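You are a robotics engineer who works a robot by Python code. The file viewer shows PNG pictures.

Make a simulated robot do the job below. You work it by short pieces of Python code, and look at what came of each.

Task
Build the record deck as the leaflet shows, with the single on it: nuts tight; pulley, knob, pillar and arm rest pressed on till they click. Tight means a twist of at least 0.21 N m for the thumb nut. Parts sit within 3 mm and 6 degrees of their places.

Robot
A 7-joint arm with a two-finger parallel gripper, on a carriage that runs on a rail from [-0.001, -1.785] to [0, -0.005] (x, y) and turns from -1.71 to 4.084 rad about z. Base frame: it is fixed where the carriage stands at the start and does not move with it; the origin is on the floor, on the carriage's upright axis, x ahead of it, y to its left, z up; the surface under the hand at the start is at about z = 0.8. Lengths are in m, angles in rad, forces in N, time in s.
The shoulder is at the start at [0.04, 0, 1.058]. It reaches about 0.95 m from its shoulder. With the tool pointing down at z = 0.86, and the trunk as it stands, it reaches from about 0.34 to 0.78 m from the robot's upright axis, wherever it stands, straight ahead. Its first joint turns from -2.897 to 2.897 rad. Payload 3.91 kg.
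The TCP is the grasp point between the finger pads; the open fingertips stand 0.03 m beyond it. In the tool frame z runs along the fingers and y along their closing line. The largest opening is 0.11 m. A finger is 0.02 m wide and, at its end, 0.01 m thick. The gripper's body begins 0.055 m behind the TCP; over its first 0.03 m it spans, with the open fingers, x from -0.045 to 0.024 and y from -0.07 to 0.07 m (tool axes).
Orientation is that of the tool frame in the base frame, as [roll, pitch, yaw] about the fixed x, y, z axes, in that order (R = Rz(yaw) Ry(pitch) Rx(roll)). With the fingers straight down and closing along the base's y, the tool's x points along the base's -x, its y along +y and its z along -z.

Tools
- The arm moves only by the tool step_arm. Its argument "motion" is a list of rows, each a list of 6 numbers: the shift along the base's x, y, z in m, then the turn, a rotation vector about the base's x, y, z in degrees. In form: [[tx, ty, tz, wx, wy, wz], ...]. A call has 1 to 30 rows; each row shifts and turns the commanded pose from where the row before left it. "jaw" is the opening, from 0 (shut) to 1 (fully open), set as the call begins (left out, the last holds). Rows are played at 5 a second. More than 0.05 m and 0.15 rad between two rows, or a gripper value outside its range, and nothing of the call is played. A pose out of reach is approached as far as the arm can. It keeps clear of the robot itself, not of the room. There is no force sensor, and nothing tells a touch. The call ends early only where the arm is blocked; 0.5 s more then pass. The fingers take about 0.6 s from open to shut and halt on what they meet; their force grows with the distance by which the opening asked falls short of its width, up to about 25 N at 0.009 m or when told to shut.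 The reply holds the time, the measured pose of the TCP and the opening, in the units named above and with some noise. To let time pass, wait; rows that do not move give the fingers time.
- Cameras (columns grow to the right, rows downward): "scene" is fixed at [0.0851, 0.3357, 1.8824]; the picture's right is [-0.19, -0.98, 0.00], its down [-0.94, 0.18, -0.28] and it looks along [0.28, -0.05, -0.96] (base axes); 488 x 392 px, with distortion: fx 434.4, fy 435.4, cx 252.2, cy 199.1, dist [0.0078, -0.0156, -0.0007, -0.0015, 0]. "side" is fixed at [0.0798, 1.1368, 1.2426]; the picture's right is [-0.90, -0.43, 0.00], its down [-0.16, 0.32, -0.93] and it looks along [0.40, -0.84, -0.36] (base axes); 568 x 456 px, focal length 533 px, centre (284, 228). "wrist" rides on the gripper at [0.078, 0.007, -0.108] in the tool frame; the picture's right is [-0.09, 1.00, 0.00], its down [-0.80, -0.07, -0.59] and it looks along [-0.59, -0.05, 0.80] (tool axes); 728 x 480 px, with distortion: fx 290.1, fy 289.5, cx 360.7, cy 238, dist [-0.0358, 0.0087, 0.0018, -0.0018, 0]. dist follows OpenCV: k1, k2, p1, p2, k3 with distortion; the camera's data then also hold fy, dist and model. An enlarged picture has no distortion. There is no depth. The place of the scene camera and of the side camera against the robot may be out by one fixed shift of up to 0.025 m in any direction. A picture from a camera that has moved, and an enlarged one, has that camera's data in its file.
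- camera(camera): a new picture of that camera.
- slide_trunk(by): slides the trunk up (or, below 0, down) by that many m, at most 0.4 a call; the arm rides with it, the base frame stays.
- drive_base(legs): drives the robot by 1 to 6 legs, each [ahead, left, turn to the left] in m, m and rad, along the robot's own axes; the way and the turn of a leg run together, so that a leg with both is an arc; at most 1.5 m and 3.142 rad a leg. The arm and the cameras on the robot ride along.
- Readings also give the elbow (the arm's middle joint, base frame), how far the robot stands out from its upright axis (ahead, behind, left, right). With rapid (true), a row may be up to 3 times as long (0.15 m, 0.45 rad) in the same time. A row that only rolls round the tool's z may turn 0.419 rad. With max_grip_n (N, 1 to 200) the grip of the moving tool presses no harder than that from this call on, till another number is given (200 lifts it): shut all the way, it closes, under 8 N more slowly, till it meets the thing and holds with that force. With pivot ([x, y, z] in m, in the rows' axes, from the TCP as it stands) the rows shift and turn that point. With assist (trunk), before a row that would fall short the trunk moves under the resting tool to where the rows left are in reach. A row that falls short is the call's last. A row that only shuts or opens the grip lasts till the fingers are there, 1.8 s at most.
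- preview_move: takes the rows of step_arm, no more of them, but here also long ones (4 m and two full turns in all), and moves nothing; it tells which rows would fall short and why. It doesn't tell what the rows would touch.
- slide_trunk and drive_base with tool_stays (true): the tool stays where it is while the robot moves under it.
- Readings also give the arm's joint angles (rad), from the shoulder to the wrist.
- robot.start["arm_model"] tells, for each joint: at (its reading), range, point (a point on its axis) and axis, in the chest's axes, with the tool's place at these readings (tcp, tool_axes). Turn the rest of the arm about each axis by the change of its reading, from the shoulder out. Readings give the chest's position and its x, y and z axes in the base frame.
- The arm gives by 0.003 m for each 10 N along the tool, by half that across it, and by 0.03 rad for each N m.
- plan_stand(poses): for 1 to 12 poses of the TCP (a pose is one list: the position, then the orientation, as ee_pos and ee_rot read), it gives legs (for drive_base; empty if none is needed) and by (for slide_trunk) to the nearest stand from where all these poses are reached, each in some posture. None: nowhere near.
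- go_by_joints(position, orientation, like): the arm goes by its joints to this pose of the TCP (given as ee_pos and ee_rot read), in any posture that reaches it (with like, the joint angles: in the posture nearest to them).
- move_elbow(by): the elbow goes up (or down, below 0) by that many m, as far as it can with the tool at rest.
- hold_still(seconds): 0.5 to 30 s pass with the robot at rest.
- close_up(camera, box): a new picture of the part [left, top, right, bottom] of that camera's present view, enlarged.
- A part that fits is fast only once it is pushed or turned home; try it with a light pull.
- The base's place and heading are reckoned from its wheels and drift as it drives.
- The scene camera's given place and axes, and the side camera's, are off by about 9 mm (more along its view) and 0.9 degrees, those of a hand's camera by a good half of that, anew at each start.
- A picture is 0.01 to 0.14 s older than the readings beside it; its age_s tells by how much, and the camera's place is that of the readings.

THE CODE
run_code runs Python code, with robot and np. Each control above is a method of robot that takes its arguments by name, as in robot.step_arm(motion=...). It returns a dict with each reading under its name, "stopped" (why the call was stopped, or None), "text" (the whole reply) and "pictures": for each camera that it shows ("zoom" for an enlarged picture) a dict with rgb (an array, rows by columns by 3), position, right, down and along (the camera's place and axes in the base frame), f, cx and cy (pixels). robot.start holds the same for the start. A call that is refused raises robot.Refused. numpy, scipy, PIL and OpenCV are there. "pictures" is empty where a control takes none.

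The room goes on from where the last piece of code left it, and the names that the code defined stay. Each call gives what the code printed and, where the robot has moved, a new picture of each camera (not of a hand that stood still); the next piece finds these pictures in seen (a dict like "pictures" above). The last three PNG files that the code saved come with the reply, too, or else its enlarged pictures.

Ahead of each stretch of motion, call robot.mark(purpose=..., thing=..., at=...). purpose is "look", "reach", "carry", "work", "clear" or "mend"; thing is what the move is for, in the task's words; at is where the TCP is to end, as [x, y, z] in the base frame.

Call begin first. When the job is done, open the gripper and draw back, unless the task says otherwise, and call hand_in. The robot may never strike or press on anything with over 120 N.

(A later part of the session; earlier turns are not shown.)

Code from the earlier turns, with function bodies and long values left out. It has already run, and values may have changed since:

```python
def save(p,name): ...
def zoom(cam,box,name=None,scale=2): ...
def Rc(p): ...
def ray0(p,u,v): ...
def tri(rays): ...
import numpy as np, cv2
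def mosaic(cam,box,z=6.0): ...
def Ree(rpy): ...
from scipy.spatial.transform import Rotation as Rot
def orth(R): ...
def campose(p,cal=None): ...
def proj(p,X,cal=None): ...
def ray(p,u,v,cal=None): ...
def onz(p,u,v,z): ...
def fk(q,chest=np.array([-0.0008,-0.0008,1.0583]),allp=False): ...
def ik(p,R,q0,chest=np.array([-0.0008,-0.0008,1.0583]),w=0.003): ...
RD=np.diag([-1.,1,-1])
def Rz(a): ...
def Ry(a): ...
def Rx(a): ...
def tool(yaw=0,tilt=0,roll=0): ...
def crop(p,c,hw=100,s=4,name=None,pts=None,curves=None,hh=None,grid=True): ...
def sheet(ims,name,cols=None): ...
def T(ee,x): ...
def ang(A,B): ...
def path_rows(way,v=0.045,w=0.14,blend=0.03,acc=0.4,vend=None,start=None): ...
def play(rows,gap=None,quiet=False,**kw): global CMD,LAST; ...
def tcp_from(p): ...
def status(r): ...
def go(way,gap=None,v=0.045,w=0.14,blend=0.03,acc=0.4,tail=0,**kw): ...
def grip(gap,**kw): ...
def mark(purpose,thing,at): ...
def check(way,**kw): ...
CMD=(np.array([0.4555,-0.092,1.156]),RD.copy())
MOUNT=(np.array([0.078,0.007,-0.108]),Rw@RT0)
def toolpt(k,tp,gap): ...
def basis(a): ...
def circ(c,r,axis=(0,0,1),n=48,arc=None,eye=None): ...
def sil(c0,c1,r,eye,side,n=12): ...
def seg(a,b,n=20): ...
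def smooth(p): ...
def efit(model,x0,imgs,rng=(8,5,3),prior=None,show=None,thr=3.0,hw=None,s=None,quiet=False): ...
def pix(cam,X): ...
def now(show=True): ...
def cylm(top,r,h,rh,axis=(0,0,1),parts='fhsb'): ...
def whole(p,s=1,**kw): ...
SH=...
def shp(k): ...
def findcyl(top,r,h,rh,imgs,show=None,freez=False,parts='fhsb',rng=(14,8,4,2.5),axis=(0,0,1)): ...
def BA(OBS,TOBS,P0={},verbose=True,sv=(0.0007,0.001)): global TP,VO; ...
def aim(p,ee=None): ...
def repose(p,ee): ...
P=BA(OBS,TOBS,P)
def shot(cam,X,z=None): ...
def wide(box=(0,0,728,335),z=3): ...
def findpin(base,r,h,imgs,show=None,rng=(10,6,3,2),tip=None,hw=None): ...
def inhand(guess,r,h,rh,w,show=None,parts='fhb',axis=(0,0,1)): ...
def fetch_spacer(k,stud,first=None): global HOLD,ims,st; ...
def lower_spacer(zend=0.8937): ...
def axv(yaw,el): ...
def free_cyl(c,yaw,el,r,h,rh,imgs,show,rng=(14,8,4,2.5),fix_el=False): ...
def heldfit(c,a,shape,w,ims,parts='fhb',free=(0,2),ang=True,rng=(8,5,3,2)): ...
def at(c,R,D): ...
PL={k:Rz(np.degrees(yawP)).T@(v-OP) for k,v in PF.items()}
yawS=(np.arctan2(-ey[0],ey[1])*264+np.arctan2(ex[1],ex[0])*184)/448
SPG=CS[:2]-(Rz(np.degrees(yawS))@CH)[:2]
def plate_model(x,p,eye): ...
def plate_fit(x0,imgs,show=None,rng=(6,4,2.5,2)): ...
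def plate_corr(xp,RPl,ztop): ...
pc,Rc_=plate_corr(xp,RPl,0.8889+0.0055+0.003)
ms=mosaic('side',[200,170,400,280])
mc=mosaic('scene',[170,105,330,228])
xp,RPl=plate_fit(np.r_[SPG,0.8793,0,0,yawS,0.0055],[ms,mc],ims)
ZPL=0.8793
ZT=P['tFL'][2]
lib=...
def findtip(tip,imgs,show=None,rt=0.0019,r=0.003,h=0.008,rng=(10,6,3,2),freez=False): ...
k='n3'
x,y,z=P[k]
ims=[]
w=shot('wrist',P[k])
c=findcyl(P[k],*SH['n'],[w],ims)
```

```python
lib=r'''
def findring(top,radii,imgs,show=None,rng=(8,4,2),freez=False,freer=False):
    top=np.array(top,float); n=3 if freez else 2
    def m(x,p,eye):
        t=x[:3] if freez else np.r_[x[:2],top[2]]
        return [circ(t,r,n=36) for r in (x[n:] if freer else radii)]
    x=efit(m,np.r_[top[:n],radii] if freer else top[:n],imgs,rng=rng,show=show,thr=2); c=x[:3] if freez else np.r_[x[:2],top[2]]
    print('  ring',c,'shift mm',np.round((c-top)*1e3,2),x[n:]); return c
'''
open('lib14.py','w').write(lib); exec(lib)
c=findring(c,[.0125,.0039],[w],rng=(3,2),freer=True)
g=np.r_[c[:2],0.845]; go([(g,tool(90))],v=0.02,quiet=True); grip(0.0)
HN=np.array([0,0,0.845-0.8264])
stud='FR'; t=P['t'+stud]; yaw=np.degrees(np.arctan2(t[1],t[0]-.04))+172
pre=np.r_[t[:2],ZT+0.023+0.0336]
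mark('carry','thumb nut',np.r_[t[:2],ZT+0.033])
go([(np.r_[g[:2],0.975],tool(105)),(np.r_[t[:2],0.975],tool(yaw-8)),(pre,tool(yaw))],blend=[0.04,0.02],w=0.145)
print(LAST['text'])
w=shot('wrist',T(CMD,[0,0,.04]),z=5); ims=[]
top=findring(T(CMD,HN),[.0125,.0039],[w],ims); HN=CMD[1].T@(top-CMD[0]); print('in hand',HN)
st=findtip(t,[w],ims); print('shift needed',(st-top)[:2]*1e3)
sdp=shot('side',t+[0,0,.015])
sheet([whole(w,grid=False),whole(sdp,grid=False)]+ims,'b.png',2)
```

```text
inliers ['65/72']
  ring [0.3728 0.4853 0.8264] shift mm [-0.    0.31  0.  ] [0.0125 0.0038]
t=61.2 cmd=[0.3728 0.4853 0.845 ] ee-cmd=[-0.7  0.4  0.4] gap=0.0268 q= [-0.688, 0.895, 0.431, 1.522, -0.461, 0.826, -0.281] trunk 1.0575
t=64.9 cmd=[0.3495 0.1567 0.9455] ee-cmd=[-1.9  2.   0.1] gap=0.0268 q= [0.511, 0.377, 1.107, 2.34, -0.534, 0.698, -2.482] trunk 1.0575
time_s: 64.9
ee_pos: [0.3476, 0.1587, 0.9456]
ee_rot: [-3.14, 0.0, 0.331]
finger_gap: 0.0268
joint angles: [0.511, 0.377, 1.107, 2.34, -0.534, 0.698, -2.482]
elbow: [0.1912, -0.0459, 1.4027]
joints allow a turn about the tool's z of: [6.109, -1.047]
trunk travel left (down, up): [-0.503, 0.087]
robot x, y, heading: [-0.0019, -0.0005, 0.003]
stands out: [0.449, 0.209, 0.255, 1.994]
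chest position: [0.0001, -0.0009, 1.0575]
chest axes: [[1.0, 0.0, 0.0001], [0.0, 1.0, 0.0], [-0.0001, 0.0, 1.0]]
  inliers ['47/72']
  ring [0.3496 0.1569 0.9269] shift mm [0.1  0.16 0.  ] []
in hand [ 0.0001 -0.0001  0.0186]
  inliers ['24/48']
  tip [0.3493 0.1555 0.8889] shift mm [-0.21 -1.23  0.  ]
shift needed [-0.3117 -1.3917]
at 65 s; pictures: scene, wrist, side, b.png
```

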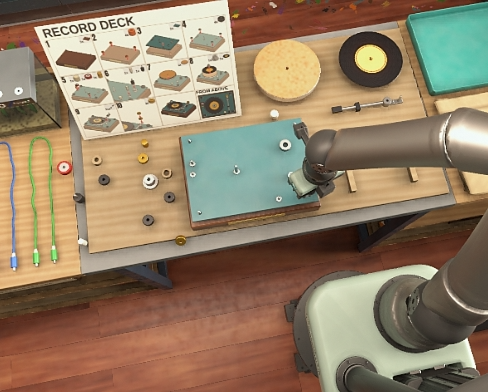

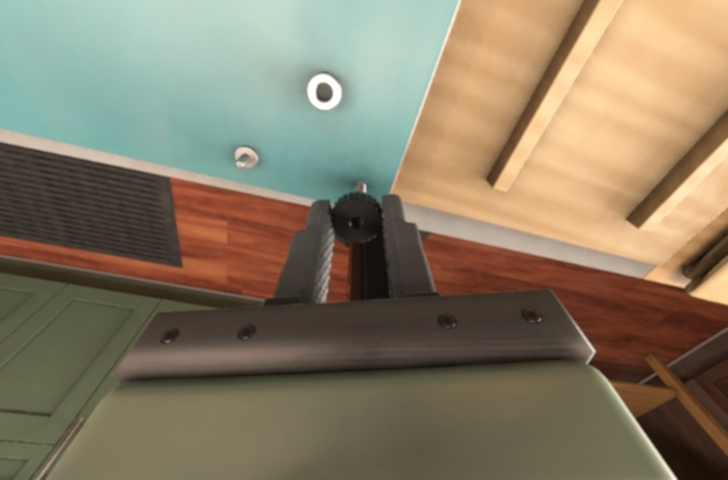

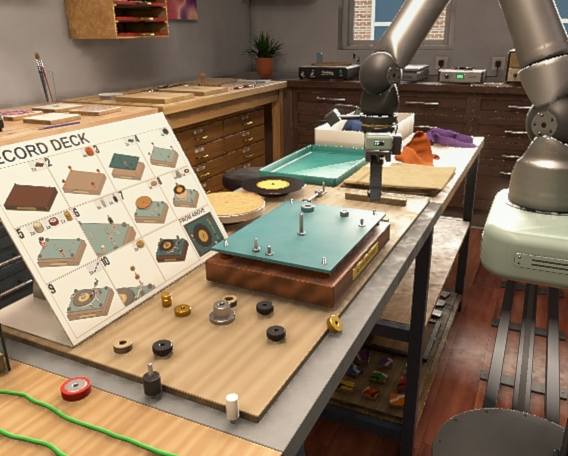

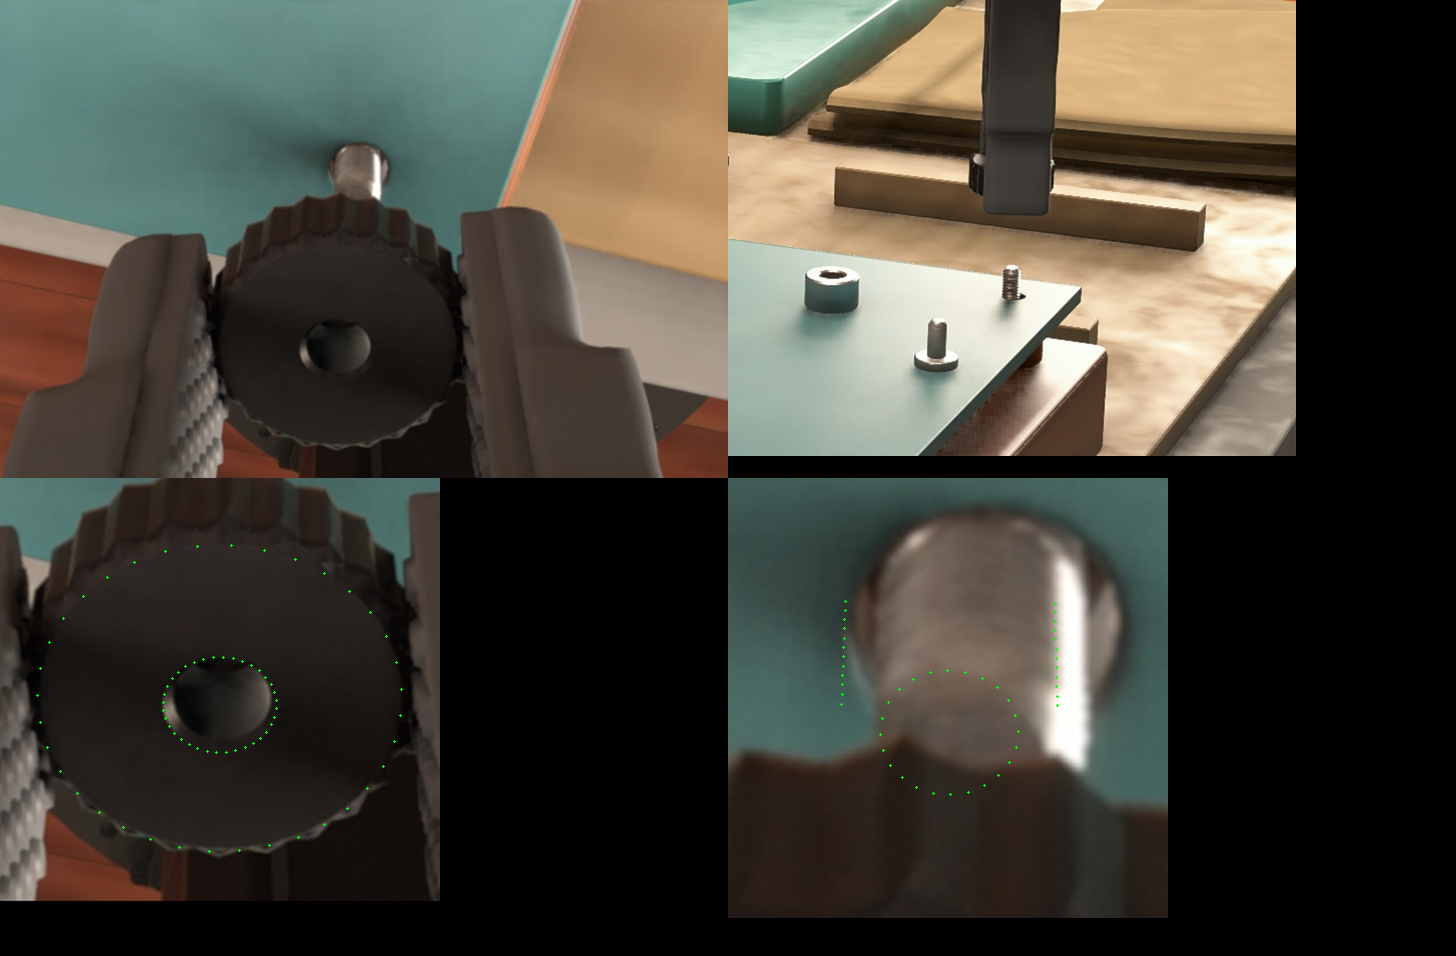

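```python
ms=mosaic('side',[200,185,400,280]); mc=mosaic('scene',[170,105,330,228]); ims=[]
xp,RPl=plate_fit(np.r_[SPG,ZPL,0,0,yawS,0.0055],[ms,mc],rng=(4,2.5,2))
ZPL=xp[2]; PW=lambda v: xp[:3]+Rz(np.degrees(xp[5]))@np.asarray(v)
FEAT={}
for k,src,r,h,rh in [('sockP','sockP',.0138,.0105,.0064),('sockR','sockR',.0088,.0105,.0045),('colS','spC',.0073,.003,0),('colI','pinI',.007,.005,0),('colP','pinP',.007,.003,0),('colK','pinK',.007,.003,0)]:
    def m(x,p,eye): return cylm(None,x[3],x[2]-ZPL,x[4])(x[:3],eye) if rh else cylm(None,x[3],x[2]-ZPL,0)(x[:3],eye)
    x=efit(m,np.r_[PW(PL[src])[:2],ZPL+h,r,rh][:5 if rh else 4],[ms,mc],rng=(4,2.5,2),show=ims); FEAT[k]=x; print(k,x,'h',round(x[2]-ZPL,4),'shift',np.round((x[:2]-PW(PL[src])[:2])*1e3,2))
sheet(ims,'b.png',4)
```

```text
inliers ['228/262', '167/232']
plate origin [0.4383 0.3159 0.8791] rot deg [-0.     -0.0764 -1.0566] thick 0.0056503601204604195
  inliers ['80/96', '88/96']
sockP [0.4808 0.1877 0.8905 0.0137 0.0066] h 0.0114 shift [0.08 0.05]
  inliers ['78/96', '31/96']
sockR [0.401  0.1894 0.8906 0.0086 0.0044] h 0.0115 shift [-0.25  0.84]
  inliers ['60/72', '56/72']
colS [0.4384 0.3162 0.8832 0.0074] h 0.0041 shift [0.   0.29]
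  inliers ['62/72', '51/72']
colI [0.4771 0.4178 0.8844 0.0068] h 0.0053 shift [0.16 0.27]
  inliers ['47/72', '53/72']
colP [0.4508 0.4213 0.8825 0.0065] h 0.0034 shift [0.47 0.19]
  inliers ['42/72', '54/72']
colK [0.352  0.2298 0.8824 0.0067] h 0.0033 shift [-0.27  0.31]
at 65 s; pictures: b.png
```

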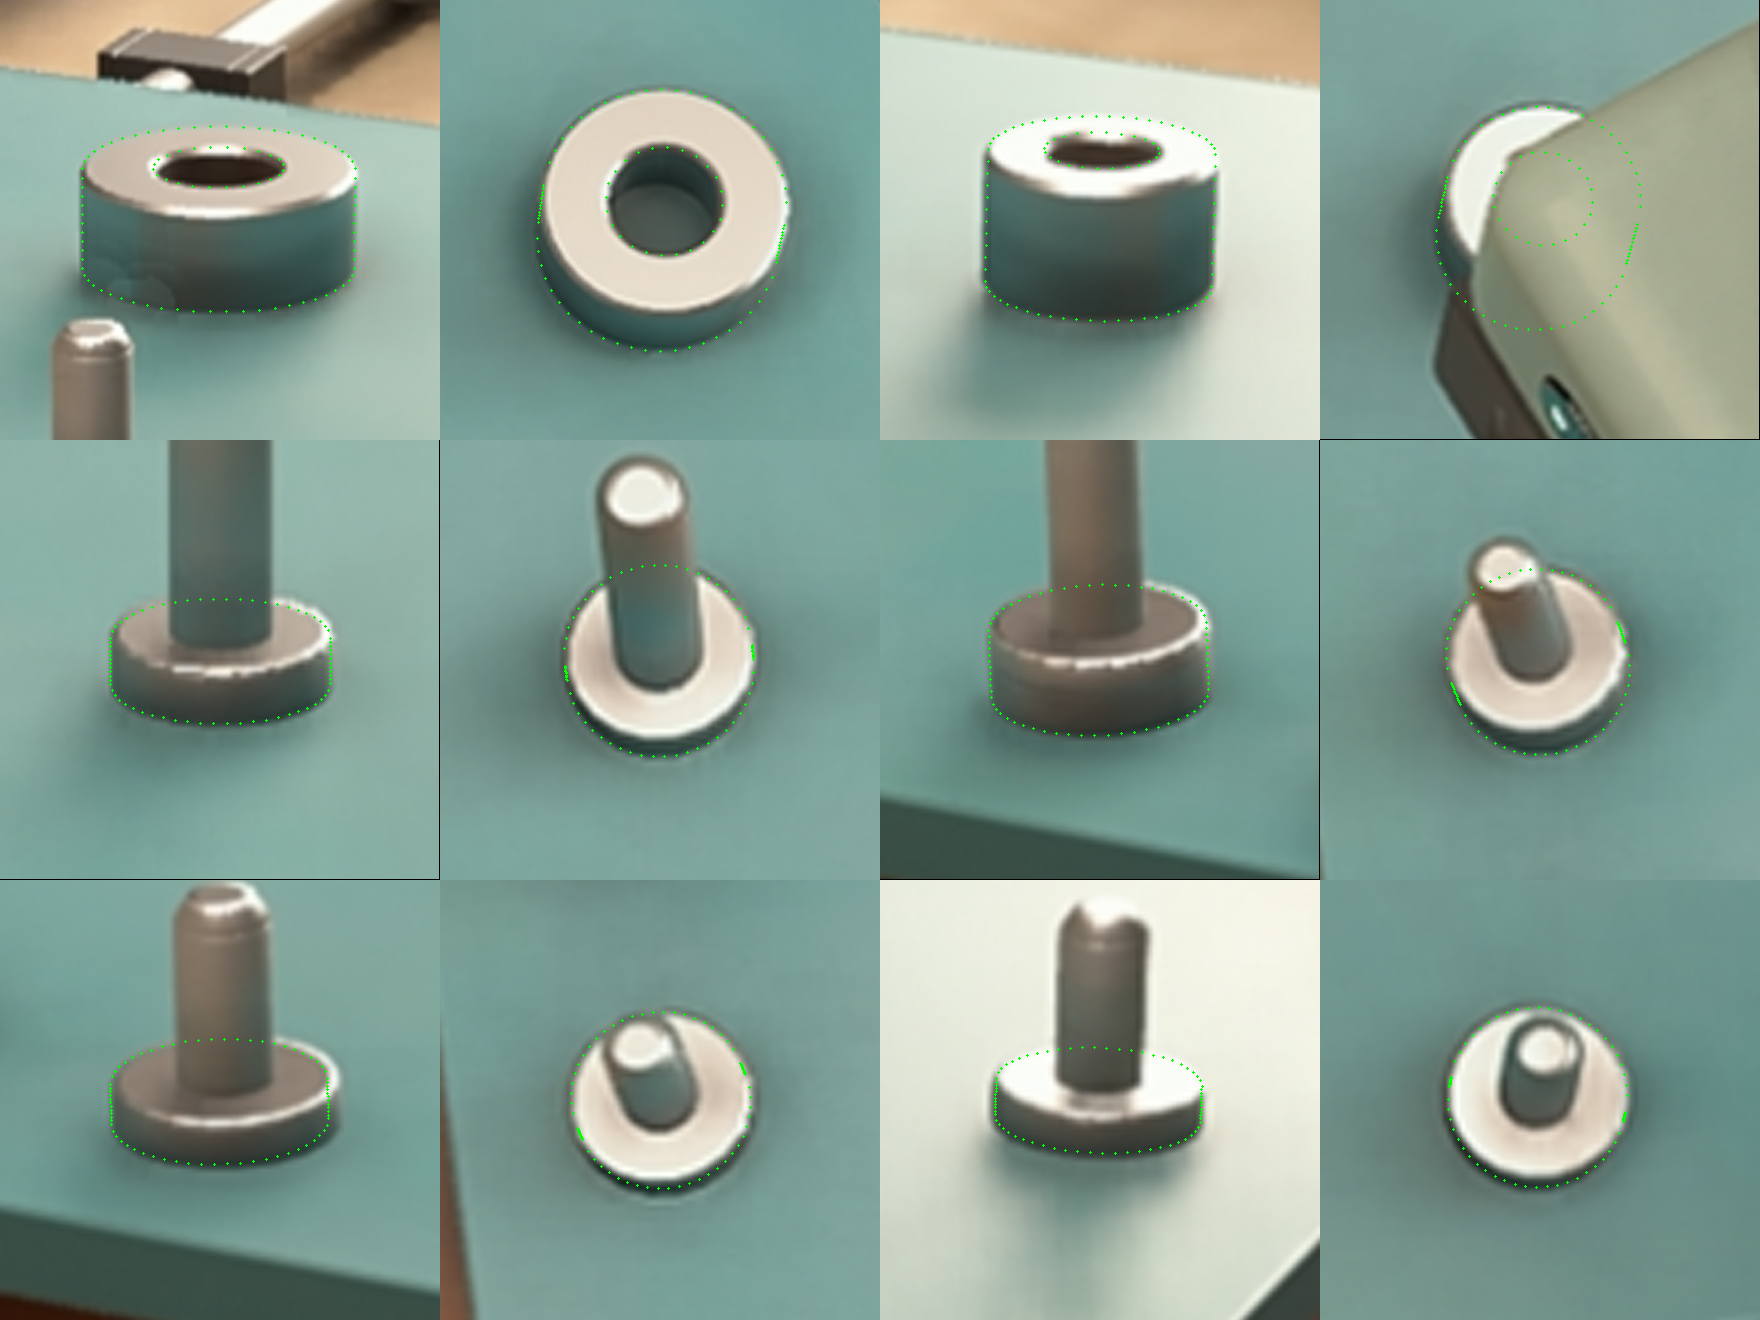

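```python
lib=r'''
def visible(w,X):
    "false where the hand hides X from the wrist camera"
    ee=w['ee']; o=ee[1].T@(campose(w)[0]-ee[0]); Y=(np.asarray(X)-ee[0])@ee[1]; d=Y-o
    a=np.arctan2(-d[:,0],d[:,2]); ok=a<np.arctan2(o[0]-0.0235,-0.055-o[2])-0.03
    s=(0.012-o[2])/np.maximum(d[:,2],1e-3); q=o+d*s[:,None]
    ok&=~((a>np.arctan2(o[0]-0.02,0.036-o[2]))&(abs(q[:,1])<w.get('halfgap',0.02)+0.028))
    u=proj(w,X); H,W=w['rgb'].shape[:2]; return ok&(u[:,0]>20)&(u[:,0]<W-20)&(u[:,1]>20)&(u[:,1]<H-20)&(d@MOUNT[1][2]>0.02)
def plate_curves(eye,skip=()):
    out=[]
    C=[PW(v) for v in [(0.1144,0.1217,0),(0.1144,-0.1807,0),(-0.1044,-0.1807,0),(-0.1044,0.1217,0)]]
    for i in range(4):
        if i not in skip: out+=list(seg(C[i],C[(i+1)%4],64)[2:-2].reshape(-1,4,3))
    for k,(pl,r,h,rh) in FIT.items():
        if k in skip: continue
        for c in cylm(None,r,h,rh)(PW(np.r_[pl[:2],h]),eye): out+=list(c.reshape(-1,4,3))
    return out
def locate(w,curves=None,show=None,rng=(14,8,4,2),skip=()):
    "true place of the hand less the commanded one, from known things in a wrist picture"
    eye=campose(w)[0]; cs=[c for c in (curves if curves is not None else plate_curves(eye,skip)) if visible(w,c).all()]
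    x=efit(lambda x,p,e:[c-x for c in cs],np.zeros(3),[w],rng=rng)
    if show is not None: show.append(whole(w,s=0.7,grid=False,curves=[proj(w,np.vstack(cs)-x)]))
    print('  hand off by mm',np.round(x*1e3,2)); return x
'''
open('lib15.py','w').write(lib); exec(lib)
FIT={'sockP':(np.array([.0448,-.1274]),.0138,.0114,.0066),'sockR':(np.array([-.0348,-.1277]),.0087,.0115,.0045),'colS':(np.array([0,.0002]),.0074,.0041,0),'colI':(np.array([.0367,.1026]),.0068,.0053,0),'colP':(np.array([.0102,.1056]),.0068,.0034,0),'colK':(np.array([-.0845,-.0877]),.0068,.0033,0)}
ww=wide(); ims=[]; off=locate(ww,show=ims)
print('needed',(t-(top+off))*1e3)
ims.append(crop(w,proj(w,t-off),hw=70,s=3,curves=[proj(w,np.vstack([sil(t-off,t-off-[0,0,.009],.003,campose(w)[0],s) for s in (1,-1)]+[circ(PW(PL['hFR'])-off,.0038)]))]))
sheet(ims,'b.png',1)
```

```text
inliers ['146/216']
  hand off by mm [0.7  2.37 0.84]
needed [ -0.7971  -2.5292 -38.8573]
at 65 s; pictures: b.png
```

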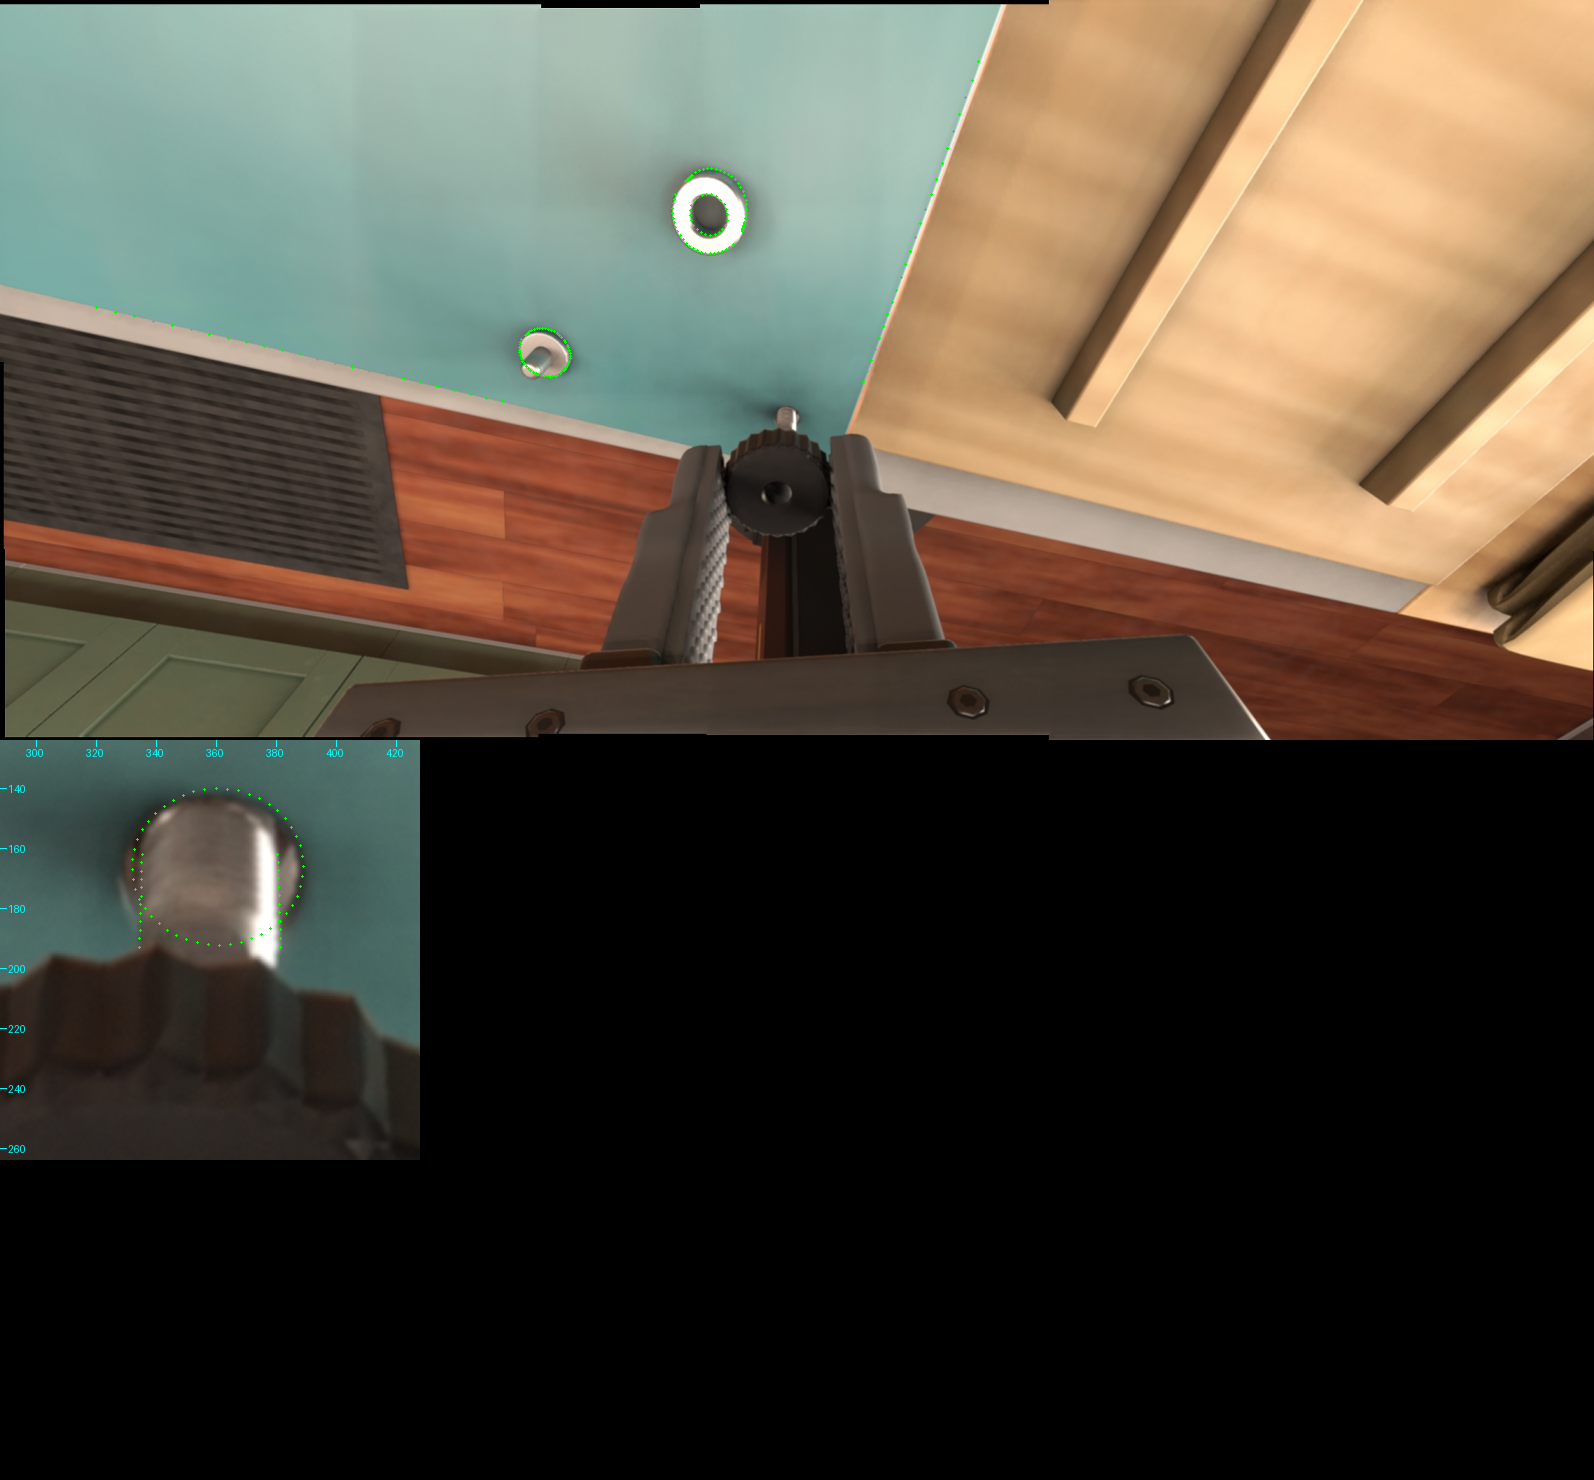

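```python
R0=CMD[1]
p1=CMD[0]+[-0.0009,-0.0024,-0.0218]
go([(p1+[0,0,0.008],R0),(p1,R0)],v=0.012,blend=0.004)
ww=wide(); ims=[]; off=locate(ww); top=T(CMD,HN)+off
print('needed',(t-(top-[0,0,.015]))*1e3)
sdp=shot('side',t+[0,0,.015]); eye=campose(sdp)[0]
crop(sdp,proj(sdp,t+[0,0,.008]),hw=80,s=5,curves=[proj(sdp,np.vstack(cylm(None,.0138,.0095,0)(top,eye)))],name='b.png');
```

```text
t=66.0 cmd=[0.3486 0.1543 0.9237] ee-cmd=[-0.8  0.9  0.2] gap=0.0268 q= [0.442, 0.421, 1.026, 2.36, -0.613, 0.648, -2.416] trunk 1.0575
  inliers ['158/212']
  hand off by mm [1.45 1.97 0.72]
needed [-0.6479  0.2743 -1.9404]
at 66 s; pictures: scene, wrist, side, b.png
```

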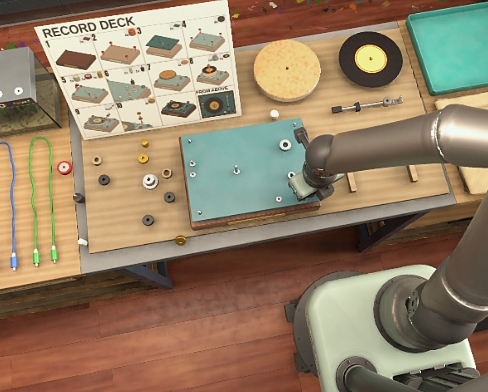

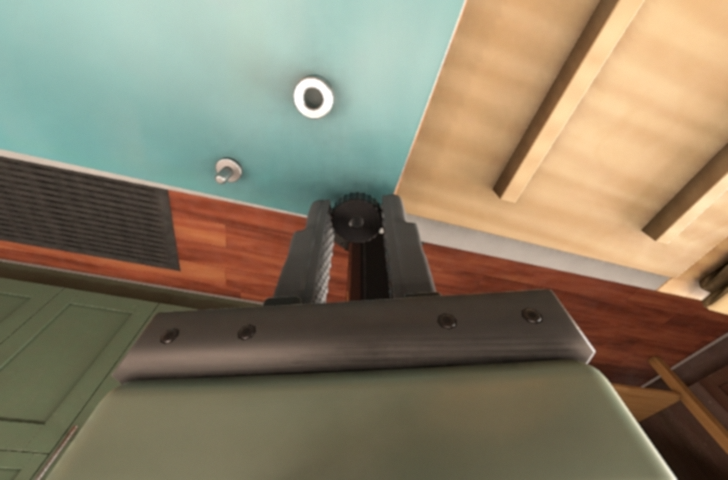

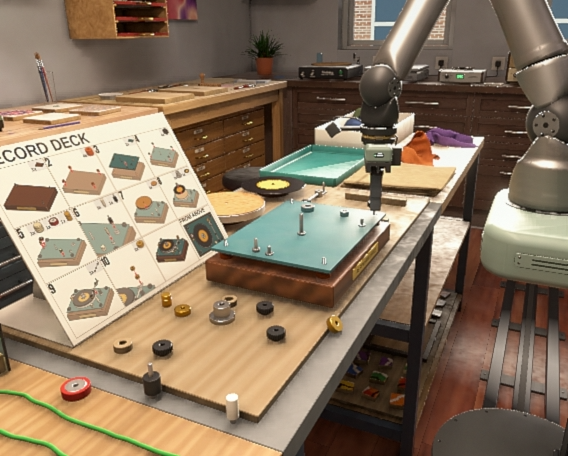

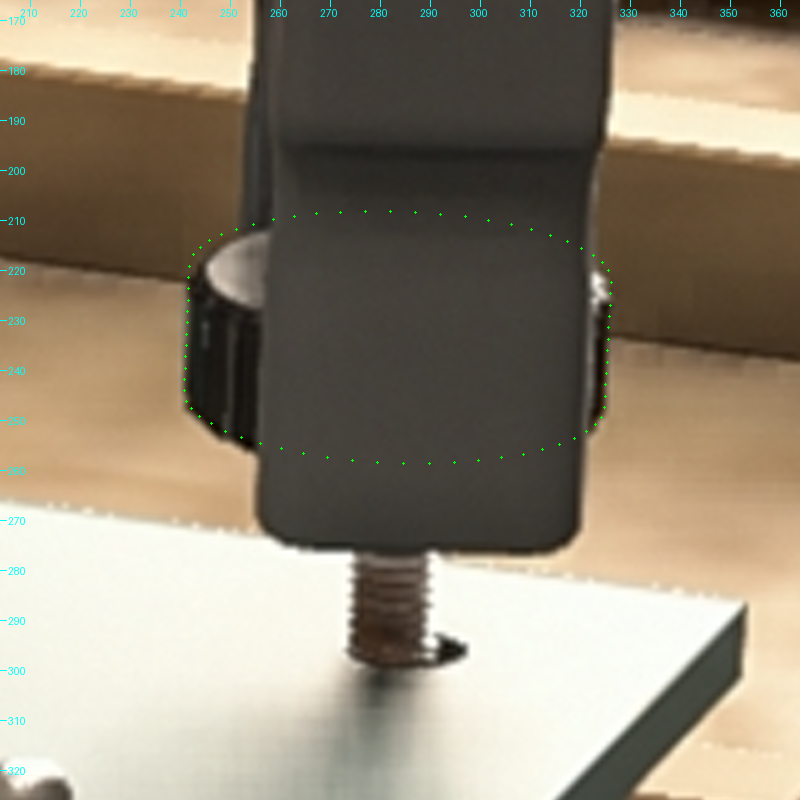

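```python
mark('work','thumb nut',CMD[0]+[0,0,-0.011])
go([(CMD[0]+[-0.0004,0.0002,-0.0052],R0)],v=0.003)
def nutstate(w=None,show=None):
    ww=w or wide(); off=locate(ww,show=show); w5=shot('wrist',T(CMD,HN),z=5)
    top=findring(T(CMD,HN),[.0125,.0039],[w5],show)
    rp=tcp_from(robot.camera(camera='wrist')['pictures']['wrist']); 
    print('  nut top at',top+off,'gap under nut mm',round((top+off)[2]*1e3-15-ZPL*1e3,2),'rot lag deg',np.round(np.degrees(Rot.from_matrix(rp[1]@CMD[1].T).as_rotvec()),2))
    return top+off,off
ntop,off=nutstate()
print(LAST['text'])
```

```text
t=66.9 cmd=[0.3482 0.1545 0.9185] ee-cmd=[-1.4  0.4 -0.4] gap=0.0268 q= [0.426, 0.429, 1.009, 2.367, -0.63, 0.635, -2.4] trunk 1.0575
  inliers ['107/212']
  hand off by mm [ 1.11  1.95 -1.53]
  inliers ['44/72']
  ring [0.3483 0.1546 0.8999] shift mm [ 0.02 -0.02  0.  ] []
  nut top at [0.3494 0.1566 0.8984] gap under nut mm 4.27 rot lag deg [ 0.17 -0.07  0.12]
time_s: 66.9
ee_pos: [0.3468, 0.1549, 0.9181]
ee_rot: [-3.139, 0.001, 0.33]
finger_gap: 0.0268
joint angles: [0.426, 0.429, 1.009, 2.367, -0.63, 0.635, -2.4]
elbow: [0.215, -0.0424, 1.3931]
joints allow a turn about the tool's z of: [6.283, -1.047]
trunk travel left (down, up): [-0.503, 0.087]
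robot x, y, heading: [-0.0019, -0.0005, 0.003]
stands out: [0.448, 0.209, 0.255, 1.994]
chest position: [0.0002, -0.0008, 1.0575]
chest axes: [[1.0, 0.0, 0.0], [0.0, 1.0, 0.0], [0.0, 0.0, 1.0]]
at 67 s; pictures: scene, wrist, side, 372_zoom.png, 373_zoom.png, 375_zoom.png
```

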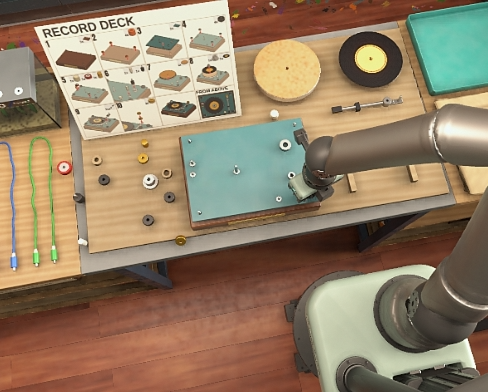

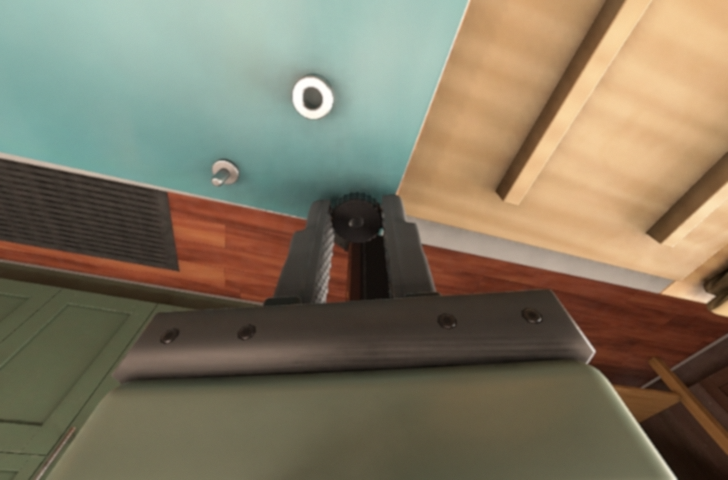

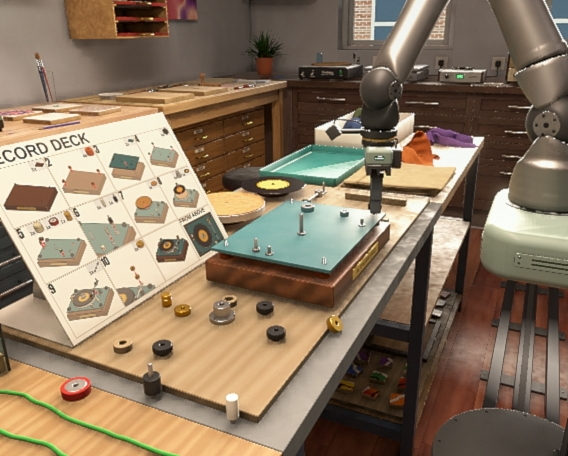

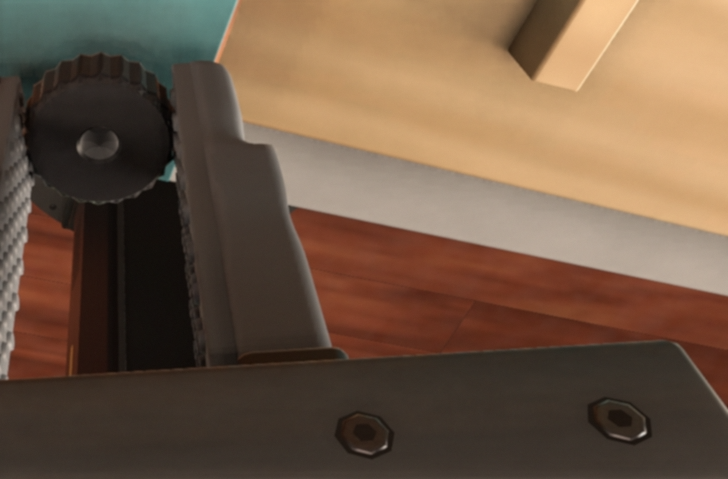

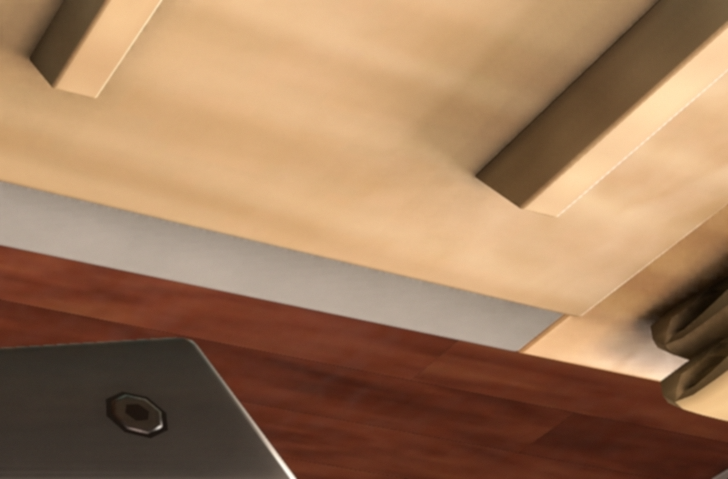

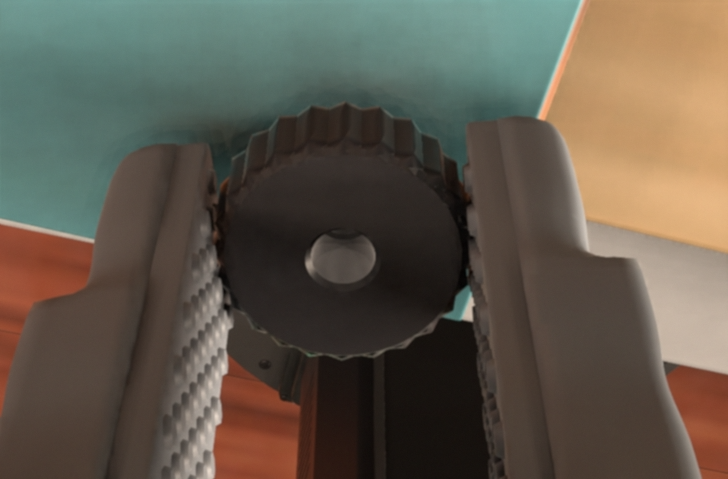

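```python
sA=shot('side',t+[0,0,.015])
def spin(a,dz=0.0,gap=None,step=0.41,**kw):
    "a>0: clockwise seen from above (rad)"
    n=max(1,int(np.ceil(abs(a)/step+ (0.9 if abs(a)>1 else 0)))); wgt=np.ones(n)
    if abs(a)>1: wgt[0]=wgt[-1]=0.55
    wgt/=wgt.sum()
    rows=np.c_[np.zeros((n,2)),dz*wgt,np.zeros((n,2)),-np.degrees(a)*wgt]
    try: return play(rows,gap,**kw)
    except robot.Refused as e:
        print('refused',e); return play(rows,gap,rapid=True,**kw)
r=spin(5.25,dz=-0.003)
print(r['text'])
sB=shot('side',t+[0,0,.015])
sheet([crop(s_,proj(s_,t+[0,0,.005]),hw=80,s=5) for s_ in (sA,sB)],'b.png')
```

```text
t=70.1 cmd=[0.3482 0.1545 0.9155] ee-cmd=[-1.2  0.9 -0. ] gap=0.0264 q= [-0.658, 0.265, -0.204, 2.365, 0.101, 0.52, 2.155] trunk 1.0576
time_s: 70.1
ee_pos: [0.347, 0.1554, 0.9155]
ee_rot: [3.139, 0.004, 1.36]
finger_gap: 0.0264
joint angles: [-0.658, 0.265, -0.204, 2.365, 0.101, 0.52, 2.155]
elbow: [0.1523, 0.0753, 1.416]
joints allow a turn about the tool's z of: [1.92, -6.283]
trunk travel left (down, up): [-0.503, 0.087]
robot x, y, heading: [-0.0019, -0.0006, 0.003]
stands out: [0.407, 0.209, 0.257, 1.994]
chest position: [0.0003, -0.0009, 1.0576]
chest axes: [[1.0, 0.0, -0.0001], [0.0, 1.0, 0.0], [0.0001, 0.0, 1.0]]
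at 70 s; pictures: scene, wrist, side, b.png
```

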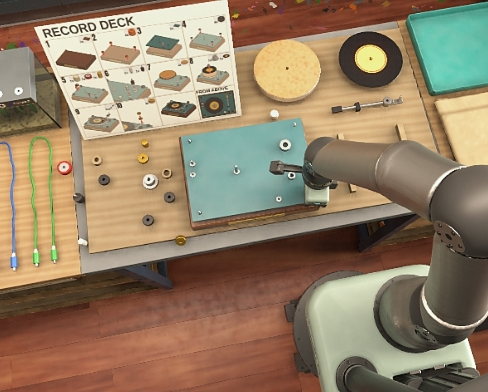

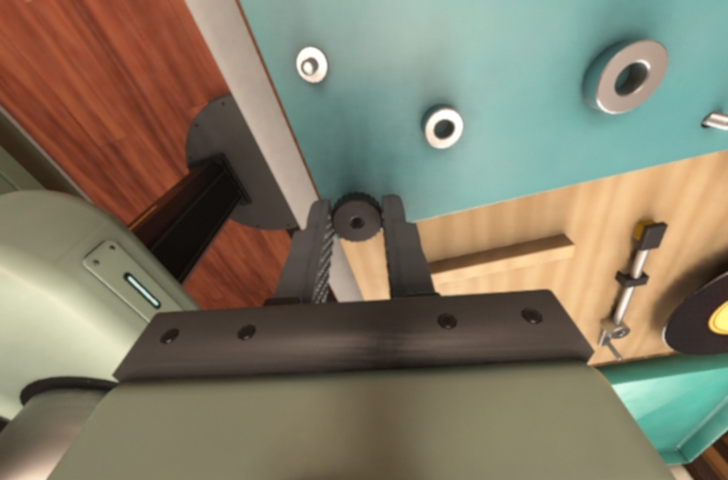

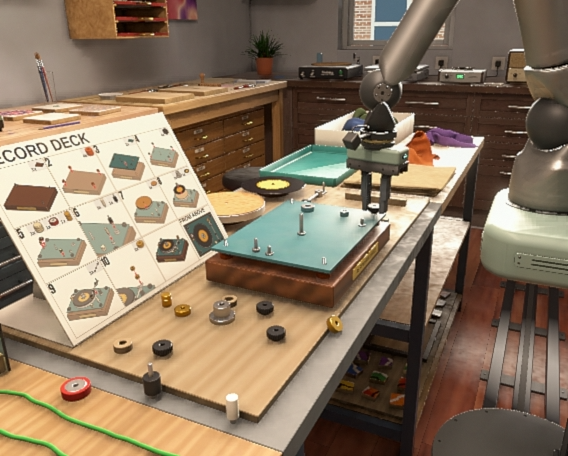

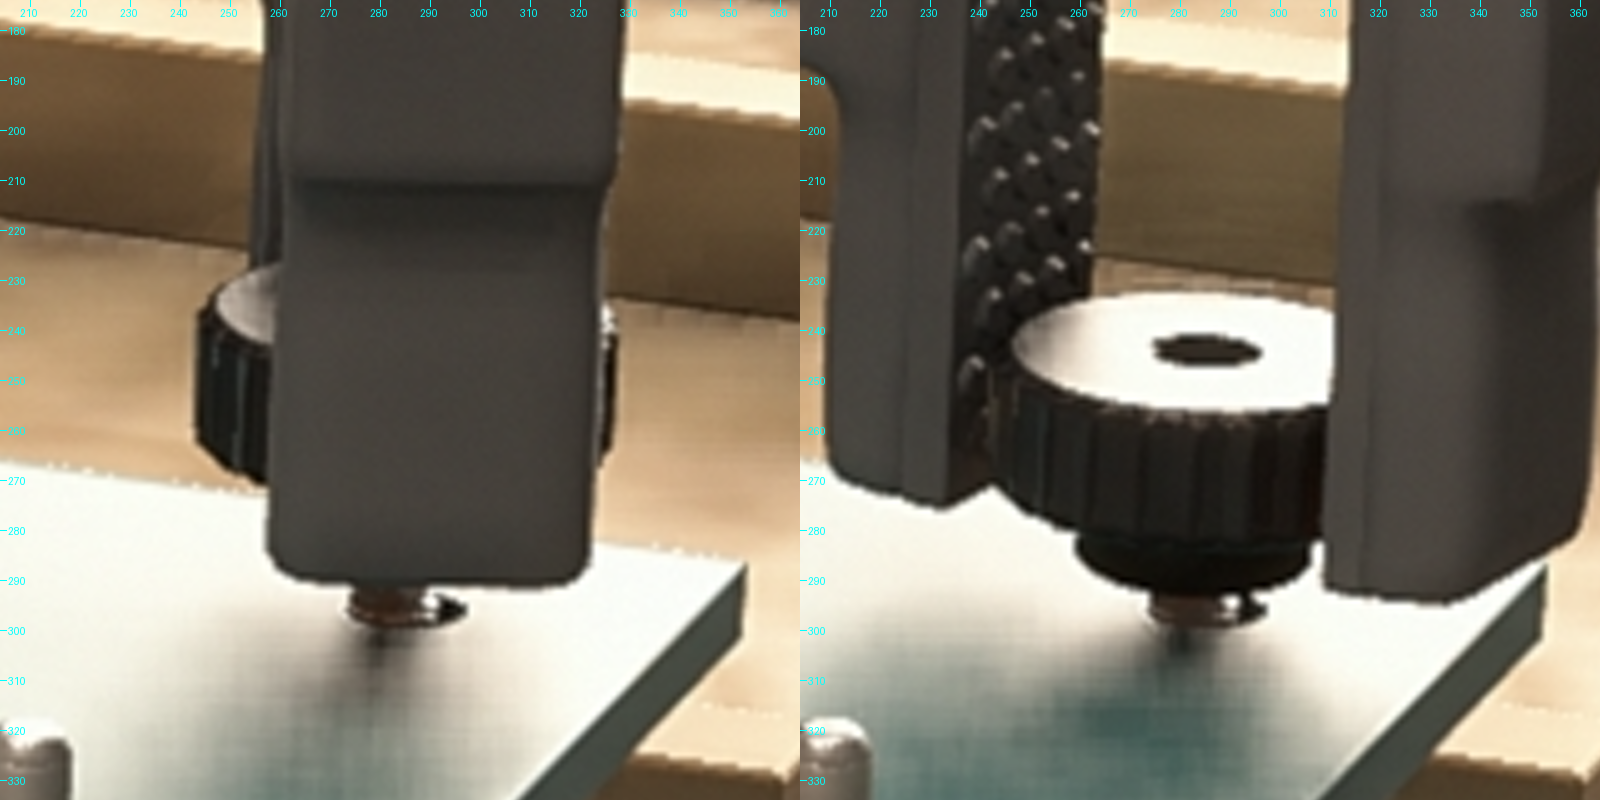

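```python
def nutz(stud,z0,show=None,p=None):
    t=P['t'+stud]; p=p or shot('side',t+[0,0,.015]); lat=np.cross([0,0,1],t-campose(p)[0]); lat/=np.linalg.norm(lat)
    def m(x,p,eye):
        c=np.r_[t[:2],x[0]]+lat*x[1]; return [circ(c,.0125,n=48),circ(c,.0038,n=24)]
    x=efit(m,[z0,0],[p],rng=(6,4,2),show=show,thr=3,hw=70); print('  nut top',round(x[0],5),'gap mm',round((x[0]-ZPL-0.0152)*1e3,2),'lat',round(x[1]*1e3,2)); return x[0]
def lag():
    rp=tcp_from(robot.camera(camera='wrist')['pictures']['wrist']); d=Rot.from_matrix(rp[1]@CMD[1].T).as_rotvec()
    d2=Rot.from_matrix(Ree(LAST['ee_rot'])@CMD[1].T).as_rotvec(); print('  lag mrad',np.round(d*1e3,1),np.round(d2*1e3,1)); return d[2]
ims=[]; z1=nutz('FR',0.8975,ims,sB)
r=spin(0.9,dz=-0.003)
z2=nutz('FR',z1-0.001,ims); lag()
sheet(ims,'b.png')
```

```text
inliers ['57/72']
  nut top 0.89741 gap mm 3.1 lat 0.08
t=71.1 cmd=[0.3482 0.1545 0.9125] ee-cmd=[-1.6  1.2  2.8] gap=0.0264 q= [-0.838, 0.283, -0.405, 2.363, 0.222, 0.531, 2.941] trunk 1.0577
  inliers ['14/72']
  nut top 0.89671 gap mm 2.4 lat 1.22
  lag mrad [ 1.   1.  -3.6] [ 1.4  2.9 -5.2]
at 71 s; pictures: scene, wrist, side, b.png
```

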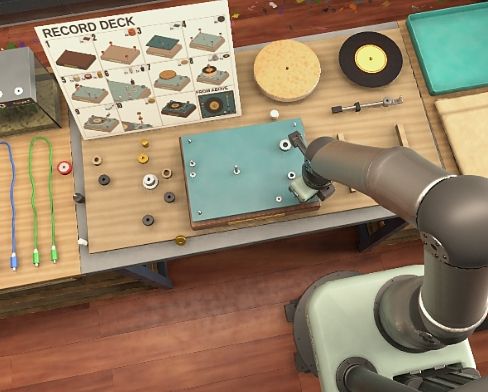

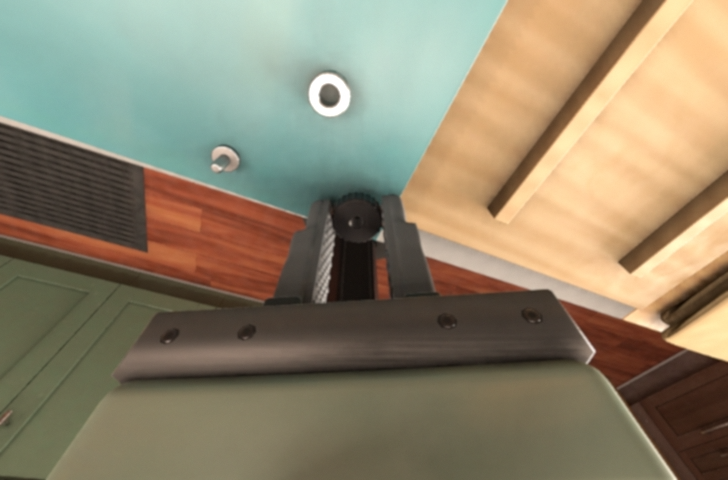

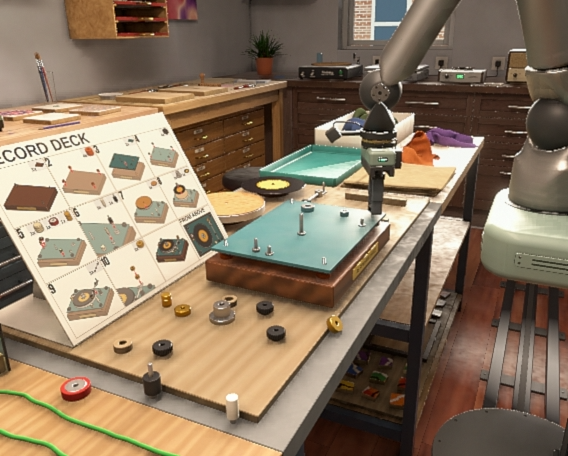

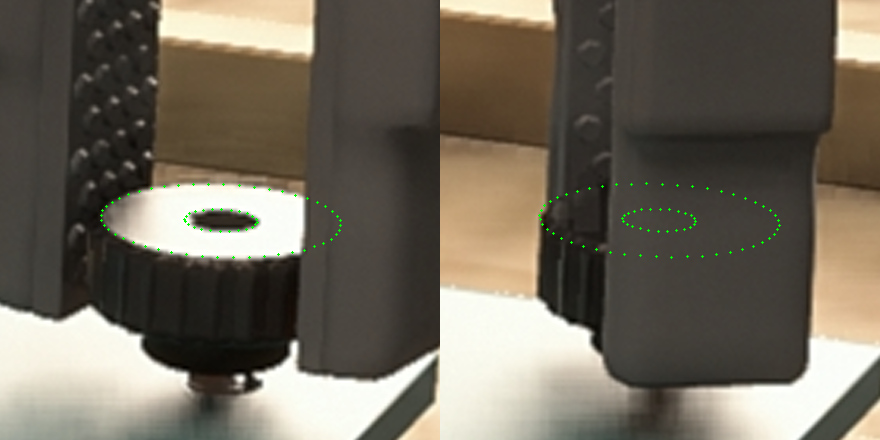

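```python
def rewind(a,dz=0.0):
    grip(0.036,quiet=True); spin(-a,dz,quiet=True)
rewind(5.85,dz=0.0025); grip(0.0)
r=spin(5.25,dz=-0.0012); lag()
ims=[]; z3=nutz('FR',z1-0.0015,ims); sheet(ims,'b.png')
```

```text
t=75.7 cmd=[0.3482 0.1545 0.915 ] ee-cmd=[-0.4  2.4 -0.2] gap=0.0267 q= [0.354, 0.401, 0.923, 2.367, -0.579, 0.606, -2.152] trunk 1.0574
t=78.9 cmd=[0.3482 0.1545 0.9138] ee-cmd=[-0.3  0.4  0.6] gap=0.0266 q= [-0.726, 0.271, -0.281, 2.368, 0.152, 0.513, 2.403] trunk 1.0574
  lag mrad [ 3.4 -2.8  1. ] [ 4.1 -3.  -1.2]
  inliers ['52/72']
  nut top 0.89644 gap mm 2.14 lat -0.57
at 79 s; pictures: scene, wrist, side, b.png
```

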